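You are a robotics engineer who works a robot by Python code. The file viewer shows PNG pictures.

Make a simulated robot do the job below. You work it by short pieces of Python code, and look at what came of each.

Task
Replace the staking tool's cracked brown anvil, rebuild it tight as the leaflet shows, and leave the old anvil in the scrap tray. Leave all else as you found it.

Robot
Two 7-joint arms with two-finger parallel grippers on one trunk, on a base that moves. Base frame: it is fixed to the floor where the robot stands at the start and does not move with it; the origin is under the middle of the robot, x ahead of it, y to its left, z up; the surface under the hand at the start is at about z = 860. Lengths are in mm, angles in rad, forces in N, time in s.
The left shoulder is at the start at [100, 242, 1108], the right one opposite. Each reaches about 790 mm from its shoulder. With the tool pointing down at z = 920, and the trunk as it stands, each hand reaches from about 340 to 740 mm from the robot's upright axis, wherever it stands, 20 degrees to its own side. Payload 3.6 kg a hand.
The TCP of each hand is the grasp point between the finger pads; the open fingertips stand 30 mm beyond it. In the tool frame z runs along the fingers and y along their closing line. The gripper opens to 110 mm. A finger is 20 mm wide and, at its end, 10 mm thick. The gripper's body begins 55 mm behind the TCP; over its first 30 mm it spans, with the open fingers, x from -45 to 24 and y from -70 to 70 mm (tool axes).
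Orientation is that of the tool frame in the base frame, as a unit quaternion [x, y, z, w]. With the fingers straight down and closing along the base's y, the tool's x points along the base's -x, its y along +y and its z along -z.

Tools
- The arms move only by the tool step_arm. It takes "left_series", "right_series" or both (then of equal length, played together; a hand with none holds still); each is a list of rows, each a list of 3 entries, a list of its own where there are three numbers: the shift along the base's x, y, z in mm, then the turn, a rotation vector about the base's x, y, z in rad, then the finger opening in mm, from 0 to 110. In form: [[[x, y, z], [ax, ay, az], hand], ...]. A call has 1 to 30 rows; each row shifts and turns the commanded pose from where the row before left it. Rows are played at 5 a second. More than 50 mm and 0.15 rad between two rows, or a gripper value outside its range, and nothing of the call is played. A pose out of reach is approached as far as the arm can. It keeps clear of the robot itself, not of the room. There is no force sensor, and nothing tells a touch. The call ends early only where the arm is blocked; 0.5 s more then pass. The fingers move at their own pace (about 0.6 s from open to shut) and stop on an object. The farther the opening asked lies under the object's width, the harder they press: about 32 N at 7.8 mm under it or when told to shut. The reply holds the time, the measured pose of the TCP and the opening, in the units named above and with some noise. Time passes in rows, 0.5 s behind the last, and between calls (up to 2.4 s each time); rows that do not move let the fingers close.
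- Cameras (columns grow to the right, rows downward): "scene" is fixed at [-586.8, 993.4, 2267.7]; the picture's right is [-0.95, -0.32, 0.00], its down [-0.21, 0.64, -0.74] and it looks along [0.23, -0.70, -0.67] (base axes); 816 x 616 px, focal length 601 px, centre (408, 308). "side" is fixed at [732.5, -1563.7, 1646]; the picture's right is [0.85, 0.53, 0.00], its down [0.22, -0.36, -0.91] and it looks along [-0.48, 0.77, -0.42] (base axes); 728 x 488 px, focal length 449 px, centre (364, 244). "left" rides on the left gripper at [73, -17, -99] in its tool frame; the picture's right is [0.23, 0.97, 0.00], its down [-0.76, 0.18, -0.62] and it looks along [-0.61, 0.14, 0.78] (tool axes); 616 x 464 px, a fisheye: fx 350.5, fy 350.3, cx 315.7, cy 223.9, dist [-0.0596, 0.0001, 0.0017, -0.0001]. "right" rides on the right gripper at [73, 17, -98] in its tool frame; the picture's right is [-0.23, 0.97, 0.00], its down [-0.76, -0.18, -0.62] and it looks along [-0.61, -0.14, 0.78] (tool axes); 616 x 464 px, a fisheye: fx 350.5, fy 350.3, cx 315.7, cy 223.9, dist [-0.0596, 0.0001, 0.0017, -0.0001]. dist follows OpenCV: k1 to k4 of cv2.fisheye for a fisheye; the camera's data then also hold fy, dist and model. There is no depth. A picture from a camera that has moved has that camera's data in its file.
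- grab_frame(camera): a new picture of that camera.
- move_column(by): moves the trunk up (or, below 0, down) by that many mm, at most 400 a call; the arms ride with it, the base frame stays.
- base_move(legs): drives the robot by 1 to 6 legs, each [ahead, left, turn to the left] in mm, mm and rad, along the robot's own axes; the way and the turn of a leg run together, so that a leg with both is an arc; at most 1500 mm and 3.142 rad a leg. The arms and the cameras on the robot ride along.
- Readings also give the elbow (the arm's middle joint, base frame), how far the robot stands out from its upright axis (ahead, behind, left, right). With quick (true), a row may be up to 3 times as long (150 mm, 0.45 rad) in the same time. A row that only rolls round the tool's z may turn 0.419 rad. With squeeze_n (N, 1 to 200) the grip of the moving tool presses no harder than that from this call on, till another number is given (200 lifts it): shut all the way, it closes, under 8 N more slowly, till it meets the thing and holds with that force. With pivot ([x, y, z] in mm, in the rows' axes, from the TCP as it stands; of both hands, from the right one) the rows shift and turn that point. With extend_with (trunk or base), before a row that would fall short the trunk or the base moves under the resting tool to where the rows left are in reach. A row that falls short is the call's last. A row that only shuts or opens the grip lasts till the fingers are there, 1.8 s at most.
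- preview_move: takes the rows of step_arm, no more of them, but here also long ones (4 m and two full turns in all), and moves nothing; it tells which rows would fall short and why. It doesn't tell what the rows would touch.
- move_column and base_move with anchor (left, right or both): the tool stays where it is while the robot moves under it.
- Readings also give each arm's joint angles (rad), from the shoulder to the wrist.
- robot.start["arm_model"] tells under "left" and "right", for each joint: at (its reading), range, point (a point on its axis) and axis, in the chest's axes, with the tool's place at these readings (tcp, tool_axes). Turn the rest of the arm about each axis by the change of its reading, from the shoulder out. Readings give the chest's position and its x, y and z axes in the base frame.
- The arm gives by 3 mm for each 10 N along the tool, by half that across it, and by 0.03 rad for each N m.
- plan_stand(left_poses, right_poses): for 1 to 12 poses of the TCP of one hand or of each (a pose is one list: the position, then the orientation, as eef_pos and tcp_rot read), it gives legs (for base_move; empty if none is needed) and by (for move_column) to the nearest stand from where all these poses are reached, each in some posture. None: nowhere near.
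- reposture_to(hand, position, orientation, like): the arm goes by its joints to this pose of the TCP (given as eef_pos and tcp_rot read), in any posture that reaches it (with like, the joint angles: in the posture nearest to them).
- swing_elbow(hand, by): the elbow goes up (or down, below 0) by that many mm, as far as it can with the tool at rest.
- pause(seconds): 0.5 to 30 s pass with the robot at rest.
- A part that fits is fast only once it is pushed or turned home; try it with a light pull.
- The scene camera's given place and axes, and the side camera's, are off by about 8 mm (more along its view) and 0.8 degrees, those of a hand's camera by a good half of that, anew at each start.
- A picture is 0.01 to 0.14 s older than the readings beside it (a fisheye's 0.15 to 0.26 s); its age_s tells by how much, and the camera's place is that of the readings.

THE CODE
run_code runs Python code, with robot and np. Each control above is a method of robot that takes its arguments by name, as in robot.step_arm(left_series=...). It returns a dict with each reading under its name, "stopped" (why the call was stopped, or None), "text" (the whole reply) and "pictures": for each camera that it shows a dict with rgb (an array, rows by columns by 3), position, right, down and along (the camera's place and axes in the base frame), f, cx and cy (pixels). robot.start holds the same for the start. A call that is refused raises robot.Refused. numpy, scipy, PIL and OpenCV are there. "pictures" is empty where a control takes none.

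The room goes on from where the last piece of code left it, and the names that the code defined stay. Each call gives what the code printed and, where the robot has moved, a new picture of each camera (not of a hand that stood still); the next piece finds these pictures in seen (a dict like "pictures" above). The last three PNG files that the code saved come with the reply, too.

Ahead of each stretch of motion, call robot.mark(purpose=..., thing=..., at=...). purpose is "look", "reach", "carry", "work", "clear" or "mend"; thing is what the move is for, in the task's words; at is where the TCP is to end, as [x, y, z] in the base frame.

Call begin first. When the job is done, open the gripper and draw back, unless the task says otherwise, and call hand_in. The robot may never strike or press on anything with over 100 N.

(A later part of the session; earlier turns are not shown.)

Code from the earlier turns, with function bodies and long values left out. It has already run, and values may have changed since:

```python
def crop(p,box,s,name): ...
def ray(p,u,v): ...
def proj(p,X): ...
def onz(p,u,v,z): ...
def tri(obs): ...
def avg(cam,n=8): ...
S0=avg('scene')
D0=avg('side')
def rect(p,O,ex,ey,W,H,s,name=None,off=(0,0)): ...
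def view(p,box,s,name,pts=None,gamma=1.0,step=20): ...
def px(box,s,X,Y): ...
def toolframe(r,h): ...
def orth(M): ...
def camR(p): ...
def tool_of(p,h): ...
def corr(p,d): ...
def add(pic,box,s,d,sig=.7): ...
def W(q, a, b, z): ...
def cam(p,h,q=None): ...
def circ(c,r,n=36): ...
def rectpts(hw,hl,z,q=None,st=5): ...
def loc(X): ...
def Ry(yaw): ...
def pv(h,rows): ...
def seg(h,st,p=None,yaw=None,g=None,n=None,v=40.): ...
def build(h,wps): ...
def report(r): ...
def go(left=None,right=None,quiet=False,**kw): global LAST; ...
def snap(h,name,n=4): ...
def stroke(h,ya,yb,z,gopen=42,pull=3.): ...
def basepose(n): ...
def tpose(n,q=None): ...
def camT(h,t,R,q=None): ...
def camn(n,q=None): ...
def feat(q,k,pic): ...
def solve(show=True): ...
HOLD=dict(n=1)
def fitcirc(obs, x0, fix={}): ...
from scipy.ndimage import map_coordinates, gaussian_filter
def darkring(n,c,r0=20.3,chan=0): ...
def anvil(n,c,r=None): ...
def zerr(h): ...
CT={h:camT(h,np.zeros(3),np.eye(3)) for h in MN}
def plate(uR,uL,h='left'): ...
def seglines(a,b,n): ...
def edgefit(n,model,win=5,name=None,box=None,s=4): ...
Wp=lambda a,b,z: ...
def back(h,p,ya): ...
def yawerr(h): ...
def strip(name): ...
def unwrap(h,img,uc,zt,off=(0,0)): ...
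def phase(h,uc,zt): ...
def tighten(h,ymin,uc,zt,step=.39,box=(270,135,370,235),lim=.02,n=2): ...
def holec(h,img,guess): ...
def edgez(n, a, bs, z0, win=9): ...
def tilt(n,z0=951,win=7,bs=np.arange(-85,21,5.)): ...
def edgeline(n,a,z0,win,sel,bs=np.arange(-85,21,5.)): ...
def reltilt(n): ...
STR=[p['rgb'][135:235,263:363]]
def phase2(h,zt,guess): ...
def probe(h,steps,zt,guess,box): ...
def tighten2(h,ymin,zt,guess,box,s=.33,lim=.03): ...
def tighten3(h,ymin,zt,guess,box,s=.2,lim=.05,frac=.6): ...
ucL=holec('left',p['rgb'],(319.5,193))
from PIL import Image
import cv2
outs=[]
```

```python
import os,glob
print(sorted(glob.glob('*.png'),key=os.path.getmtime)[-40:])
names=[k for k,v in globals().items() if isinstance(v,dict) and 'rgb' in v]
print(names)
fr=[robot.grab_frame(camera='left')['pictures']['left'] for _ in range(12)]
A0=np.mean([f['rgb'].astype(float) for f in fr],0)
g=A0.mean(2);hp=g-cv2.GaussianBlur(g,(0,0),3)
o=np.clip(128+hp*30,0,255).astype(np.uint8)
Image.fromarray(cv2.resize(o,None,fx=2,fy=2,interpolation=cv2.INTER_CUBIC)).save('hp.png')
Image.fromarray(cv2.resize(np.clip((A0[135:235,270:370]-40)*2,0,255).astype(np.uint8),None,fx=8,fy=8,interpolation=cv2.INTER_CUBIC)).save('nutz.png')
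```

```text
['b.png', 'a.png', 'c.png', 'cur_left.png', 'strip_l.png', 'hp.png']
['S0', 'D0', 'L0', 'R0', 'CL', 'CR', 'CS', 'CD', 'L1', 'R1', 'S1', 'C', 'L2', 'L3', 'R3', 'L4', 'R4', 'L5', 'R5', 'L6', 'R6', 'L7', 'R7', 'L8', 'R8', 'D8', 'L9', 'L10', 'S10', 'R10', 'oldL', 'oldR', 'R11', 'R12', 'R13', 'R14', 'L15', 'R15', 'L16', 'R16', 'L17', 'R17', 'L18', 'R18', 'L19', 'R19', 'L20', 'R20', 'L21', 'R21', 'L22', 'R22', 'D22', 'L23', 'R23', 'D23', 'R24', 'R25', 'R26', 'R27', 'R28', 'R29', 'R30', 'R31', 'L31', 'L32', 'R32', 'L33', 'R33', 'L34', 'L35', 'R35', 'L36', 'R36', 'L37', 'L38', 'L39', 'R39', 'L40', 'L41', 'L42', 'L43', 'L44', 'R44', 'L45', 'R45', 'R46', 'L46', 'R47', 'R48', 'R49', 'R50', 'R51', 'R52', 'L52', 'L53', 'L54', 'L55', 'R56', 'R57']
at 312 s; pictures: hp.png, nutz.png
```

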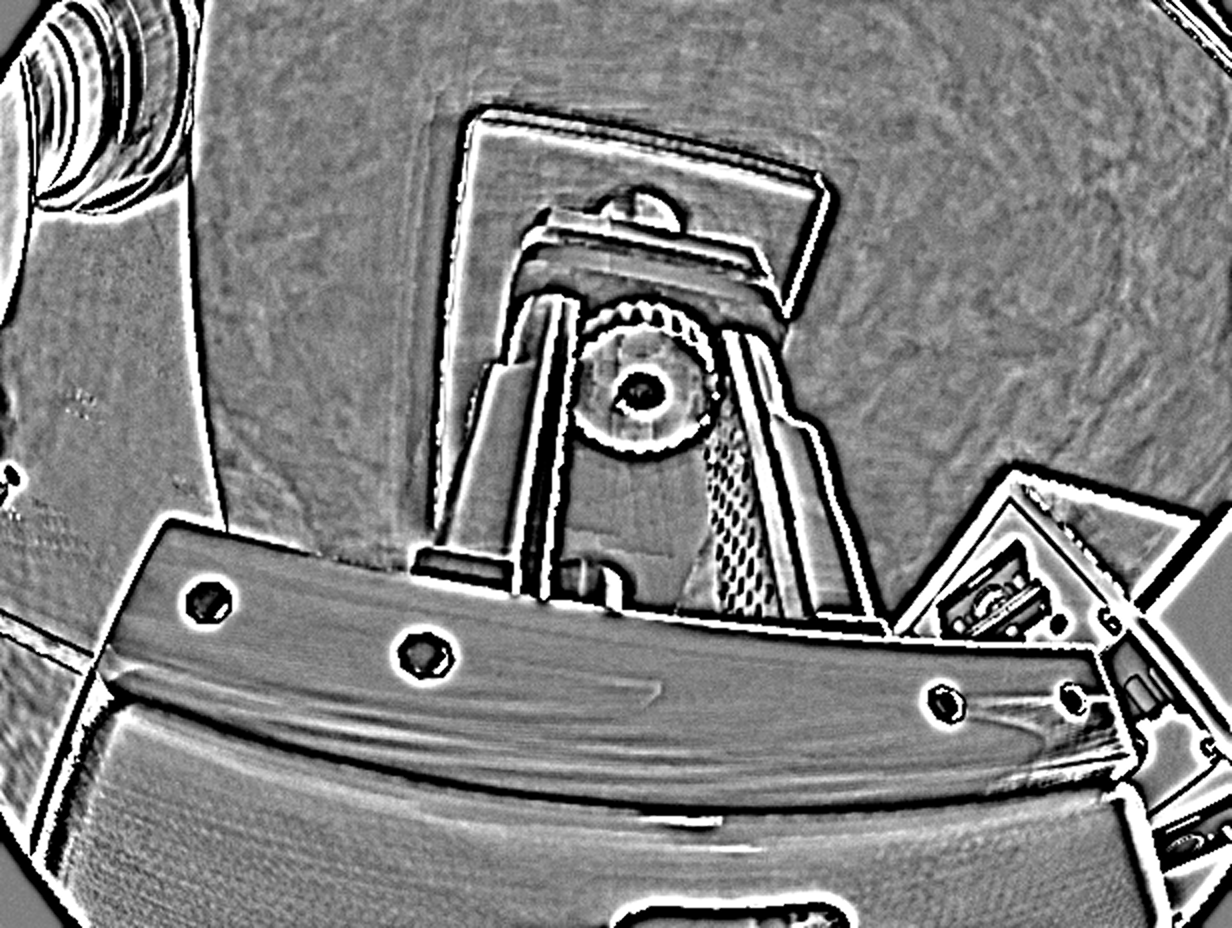

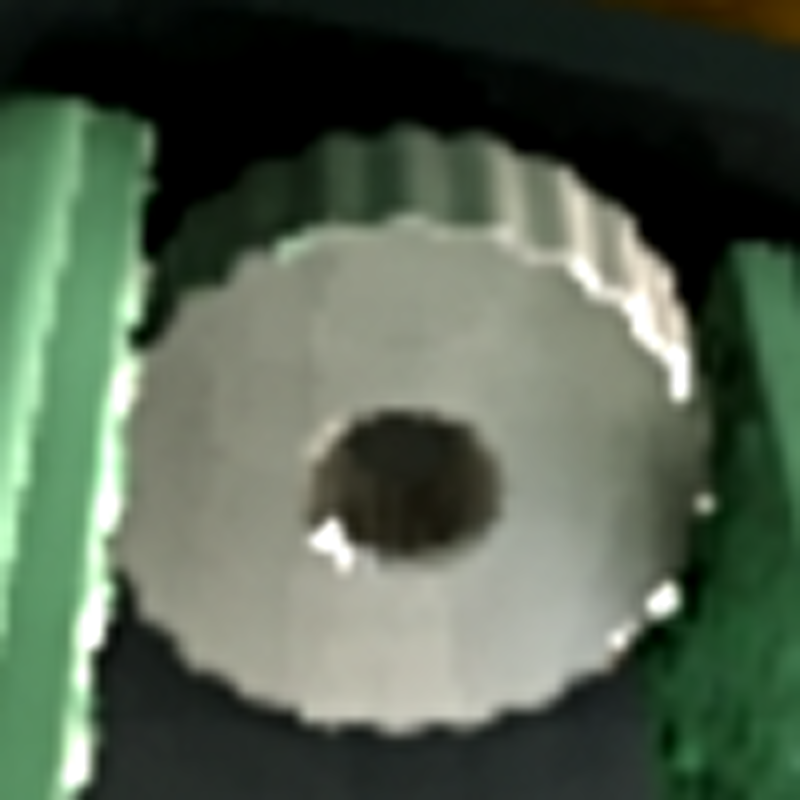

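```python
Cc=CT['left']
c=onz(Cc,*ucL,17.8);print(c)
def unwrap(im,z,A,rs,off=(270,135),cc=None):
    cc=c if cc is None else cc
    X=np.stack(np.broadcast_arrays(cc[0]+rs[:,None]*np.cos(A)[None],cc[1]+rs[:,None]*np.sin(A)[None],z),-1);uv=proj(Cc,X)
    return np.stack([map_coordinates(im[...,k].astype(float),[uv[...,1]-off[1],uv[...,0]-off[0]],order=3) for k in range(3)],-1)
A=np.linspace(-np.pi/2,3*np.pi/2,1440,endpoint=False);rs=np.linspace(12.5,21,110)
rows=[np.clip(unwrap(im,17.8,A,rs)*1.2,0,255).astype(np.uint8) for im in STR]
im=np.vstack([np.vstack([r,np.full((4,1440,3),255,np.uint8)]) for r in rows])
for k in range(24): im[::8,k*60]=[255,0,0]
Image.fromarray(im).save('a.png')
big=[cv2.resize(np.clip((s.astype(float)-20)*1.5,0,255).astype(np.uint8)[10:98,8:94],None,fx=5,fy=5,interpolation=cv2.INTER_LANCZOS4) for s in STR]
Image.fromarray(np.vstack([np.hstack(big[:3]),np.hstack(big[3:]+[big[0]*0])])).save('b.png')
```

```text
[-1.65814213 -0.03988214 17.8       ]
at 312 s; pictures: a.png, b.png
```

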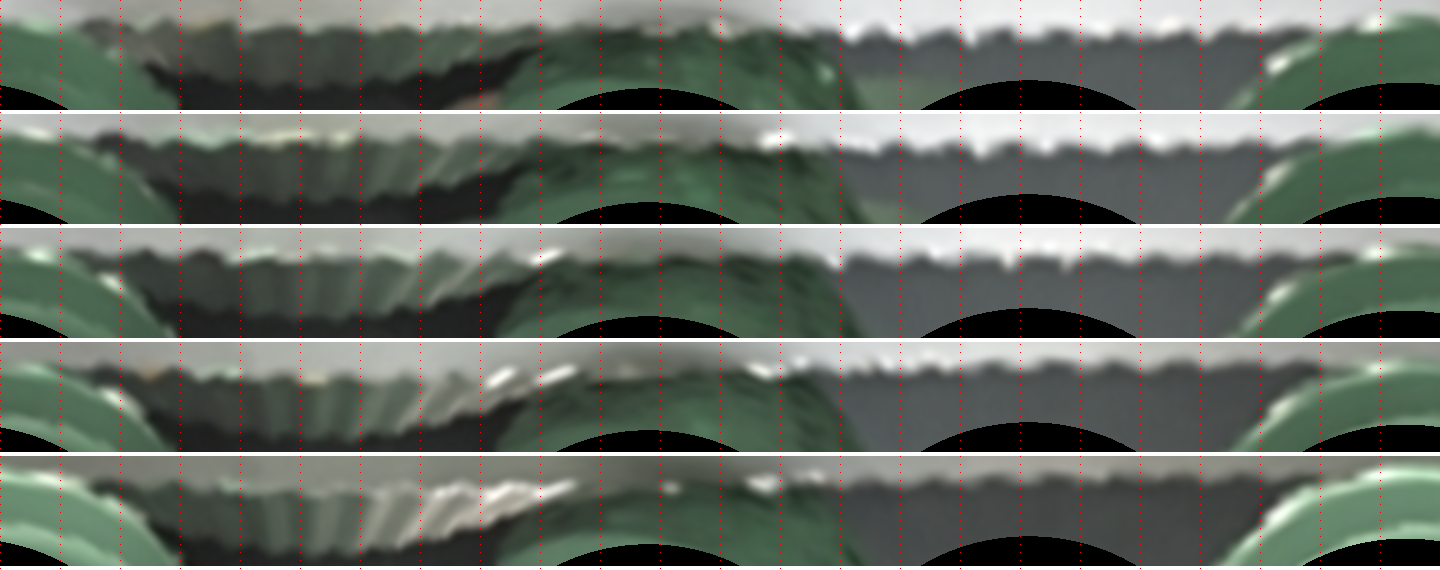

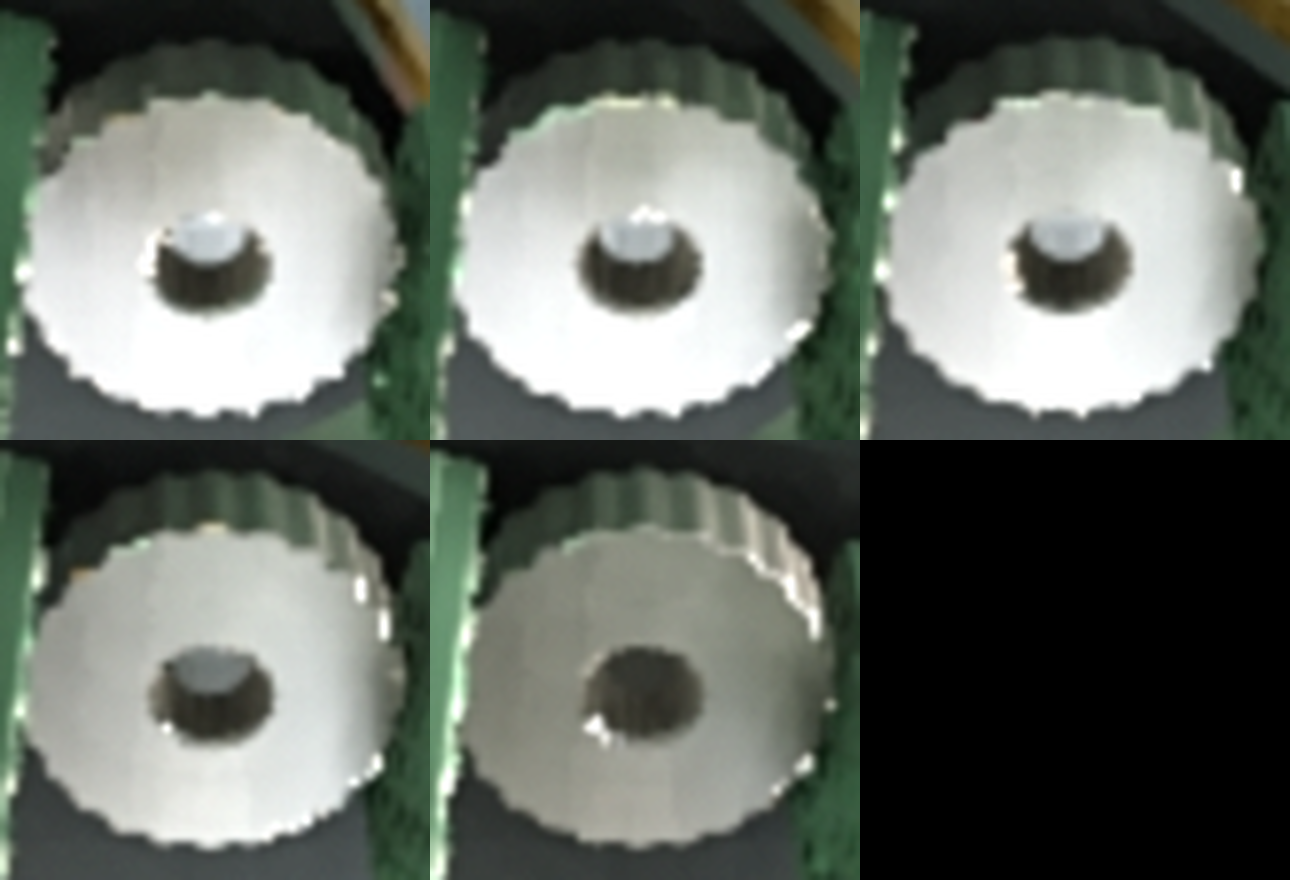

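```python
robot.mark(purpose='work',thing='left thumb nut',at=[528.6,97.1,984.5])
print(tighten3('left',-2.62,17.8,ucL,(270,135,370,235),s=.14,frac=9))
rows=[np.clip(unwrap(im,17.8,A,rs[:70])*1.2,0,255).astype(np.uint8) for im in STR]
im=np.vstack([np.vstack([r,np.full((4,1440,3),255,np.uint8)]) for r in rows])
for k in range(24): im[::8,k*60]=[255,0,0]
Image.fromarray(im).save('a.png')
```

```text
-1.59 slip share 0.89 amp 0.31 lag 0.0109 gap 28.8 z 982.9 None
-1.73 slip share 1.12 amp 0.26 lag 0.0093 gap 28.8 z 983.0 None
-1.87 slip share 1.09 amp 0.22 lag 0.0084 gap 28.5 z 983.1 None
-2.01 slip share 0.89 amp 0.17 lag 0.0202 gap 28.4 z 983.0 None
-2.15 slip share 0.86 amp 0.18 lag 0.0219 gap 28.9 z 983.0 None
-2.29 slip share 0.58 amp 0.25 lag 0.0143 gap 29.0 z 983.0 None
-2.43 slip share 1.51 amp 0.26 lag 0.0127 gap 28.4 z 982.9 None
-2.57 slip share 0.93 amp 0.18 lag 0.0155 gap 28.6 z 983.0 None
False
at 323 s; pictures: scene, left, side, a.png
```

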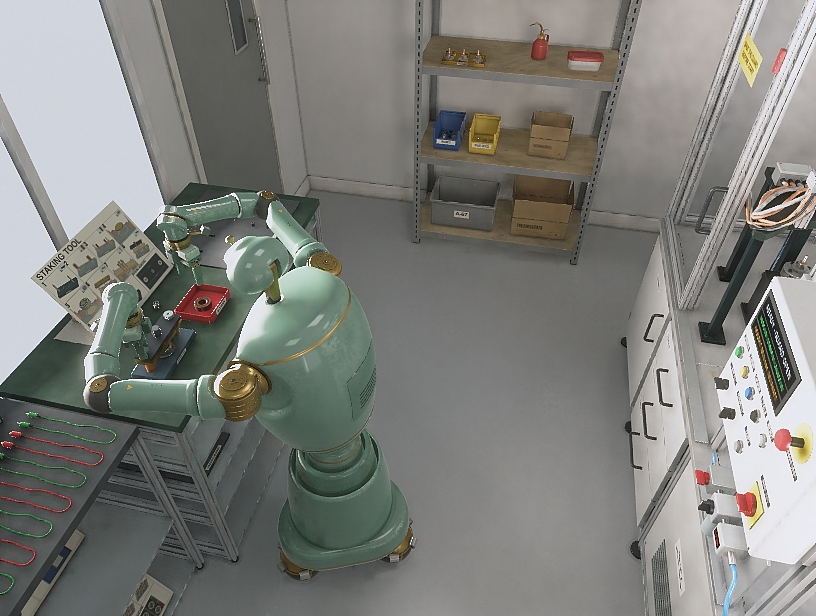

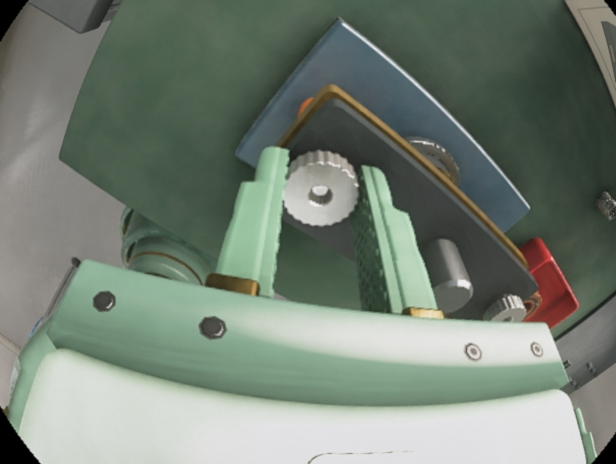

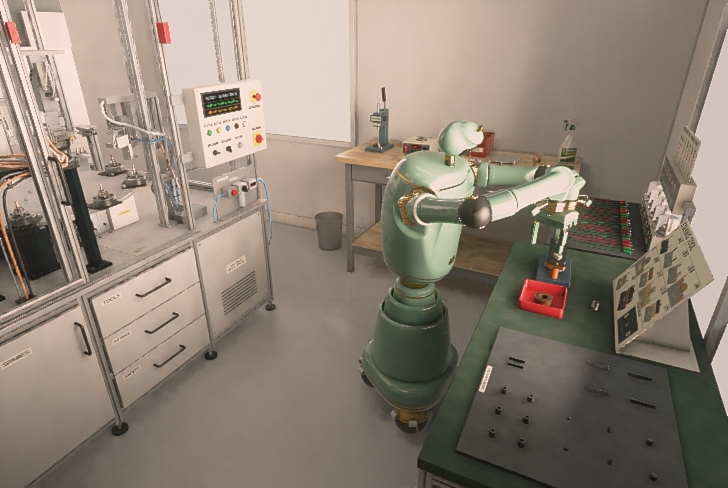

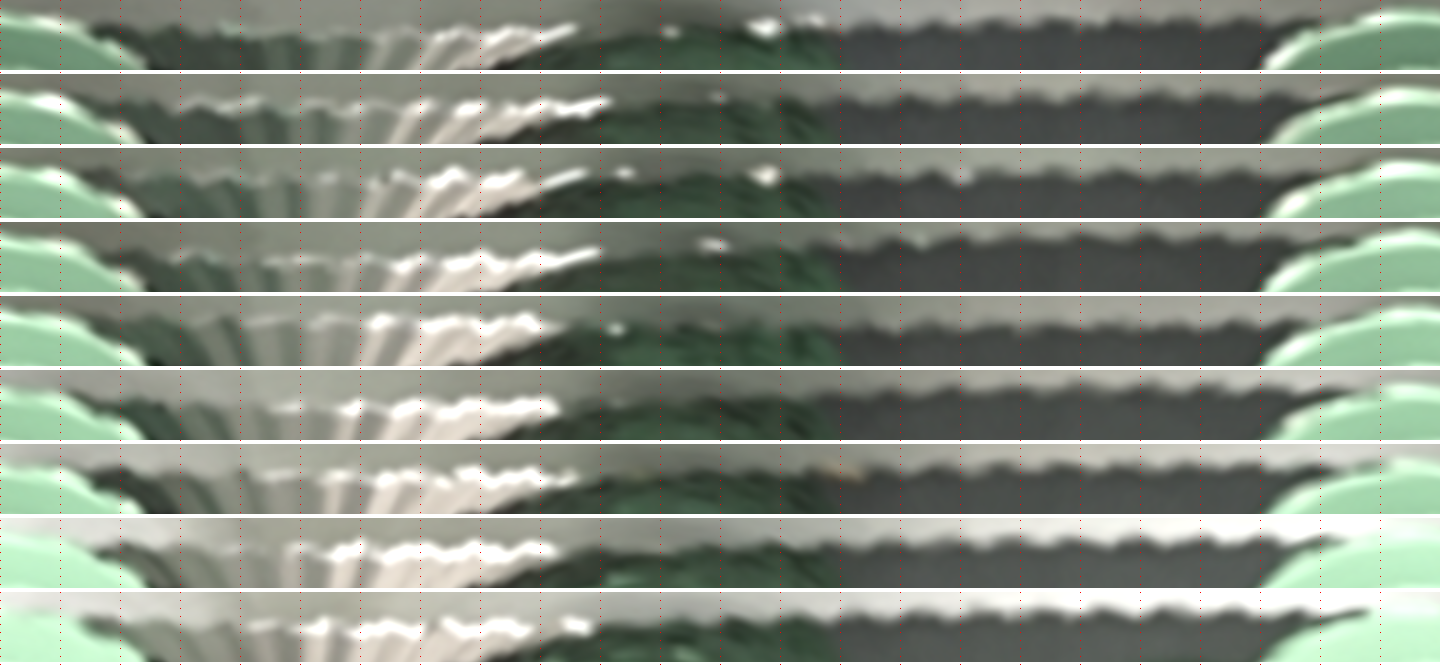

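```python
robot.mark(purpose='clear',thing='left thumb nut',at=[520,170,1060])
go(left=[dict(g=48),dict(p=[528,99,1018],n=2),dict(p=[520,170,1060],g=80,n=3),HOLD])
LF=avg('left',8);RF=avg('right',8);DF=avg('side',8);SF=avg('scene',8)
Image.fromarray(cv2.resize(np.hstack([LF['rgb'],RF['rgb']]),None,fx=1.5,fy=1.5,interpolation=cv2.INTER_CUBIC)).save('a.png')
def cr(p,b,s): return cv2.resize(p['rgb'][b[1]:b[3],b[0]:b[2]],None,fx=s,fy=s,interpolation=cv2.INTER_CUBIC)
Image.fromarray(np.hstack([cr(D0,(470,220,690,470),3),cr(DF,(470,220,690,470),3)])).save('b.png')
Image.fromarray(np.hstack([cr(S0,(100,260,260,400),4),cr(SF,(100,260,260,400),4)])).save('c.png')
```

```text
left cmd [ 520.  170. 1060.] -2.573 err [-0.2  0.6  0.2] [-0.003  0.003  0.001] gap 79.7 j [2.012, 0.627, -1.401, 1.662, 2.648, -2.335, -0.628]
right cmd [ 525. -165. 1060.] -5.04 err [-0.5 -1.1  1.2] [0.002 0.004 0.009] gap 79.9 j [2.133, 0.613, -1.574, 1.63, -2.035, 2.166, 2.176]
t 324.6 stopped None chest [82.2, 0.7, 1108.8]
at 325 s; pictures: scene, left, side, a.png, b.png, c.png
```

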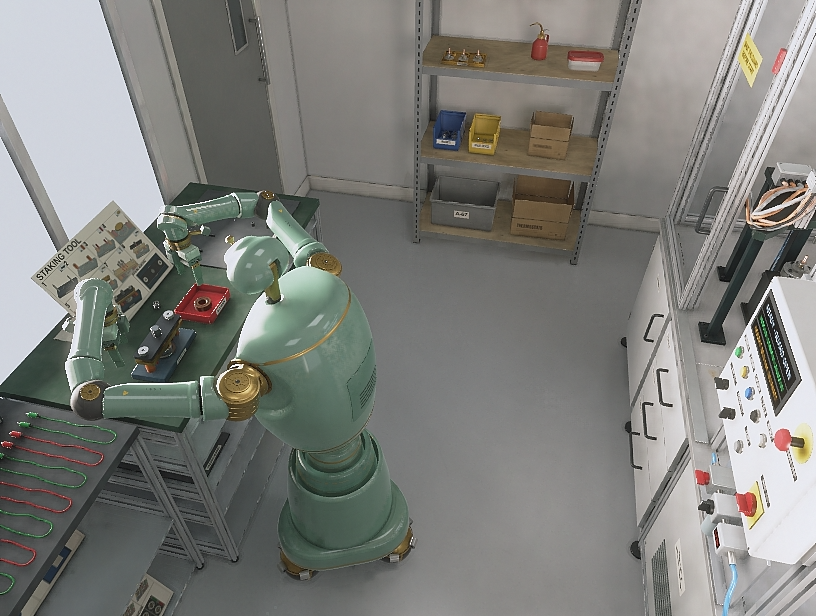

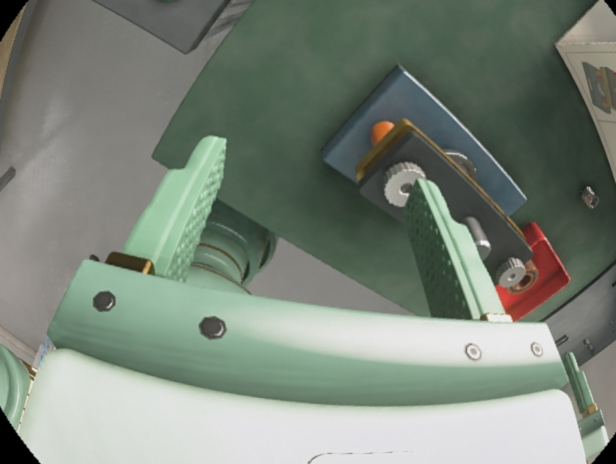

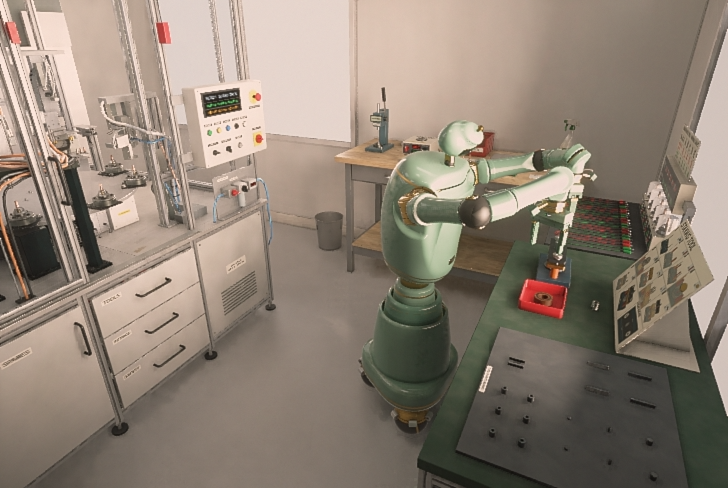

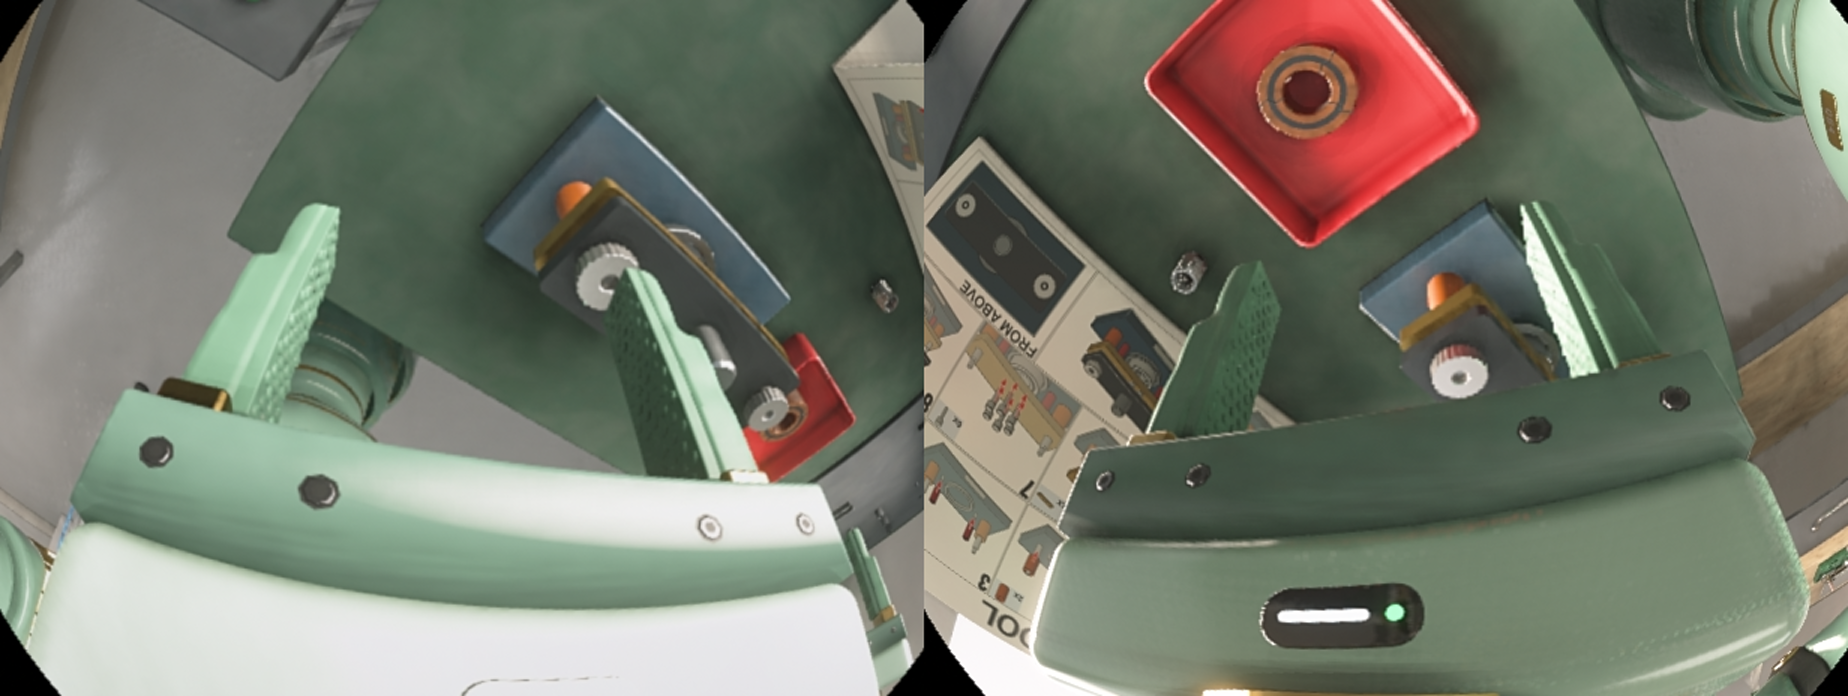

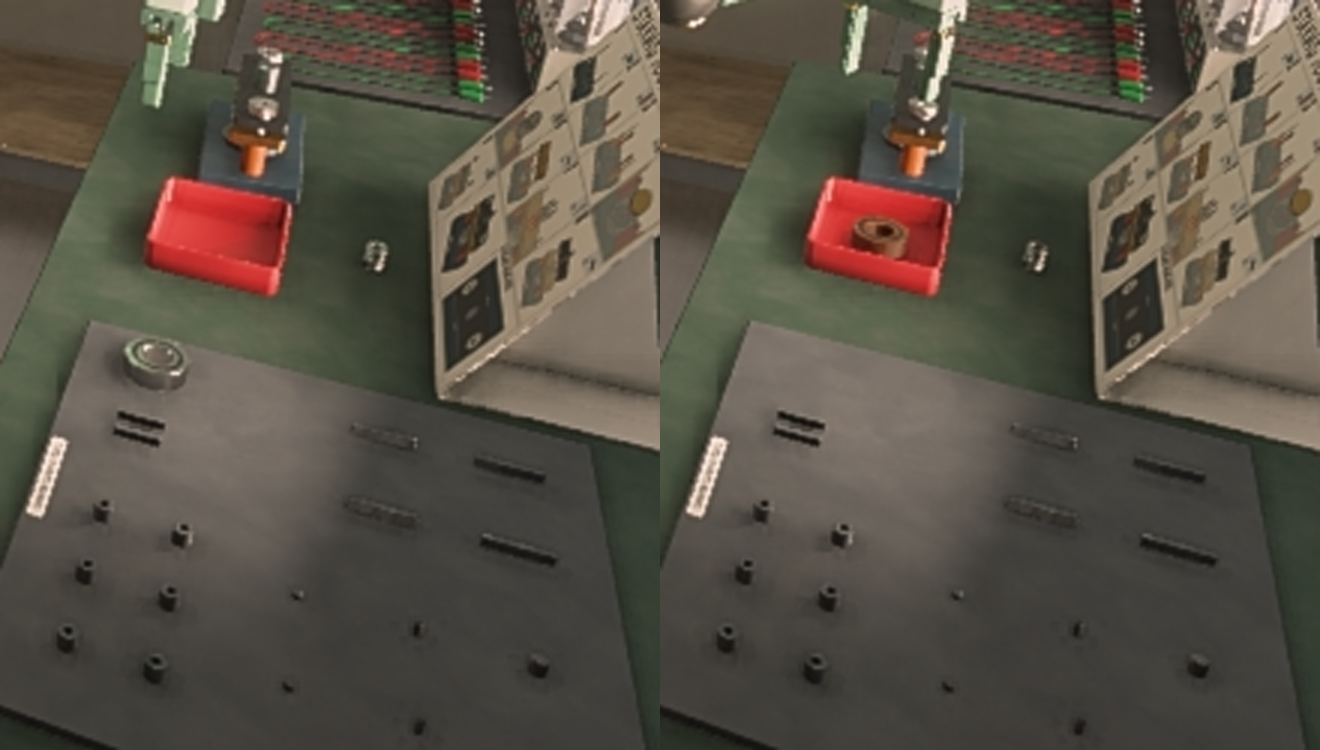

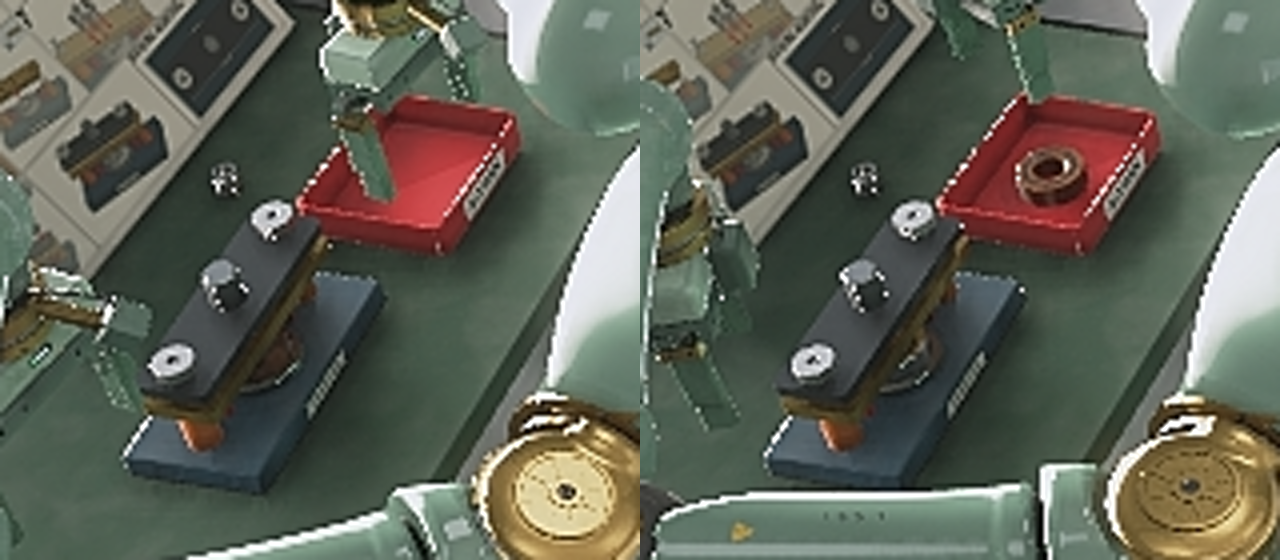

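Request:
hand_in()

```text
Handed in.
```

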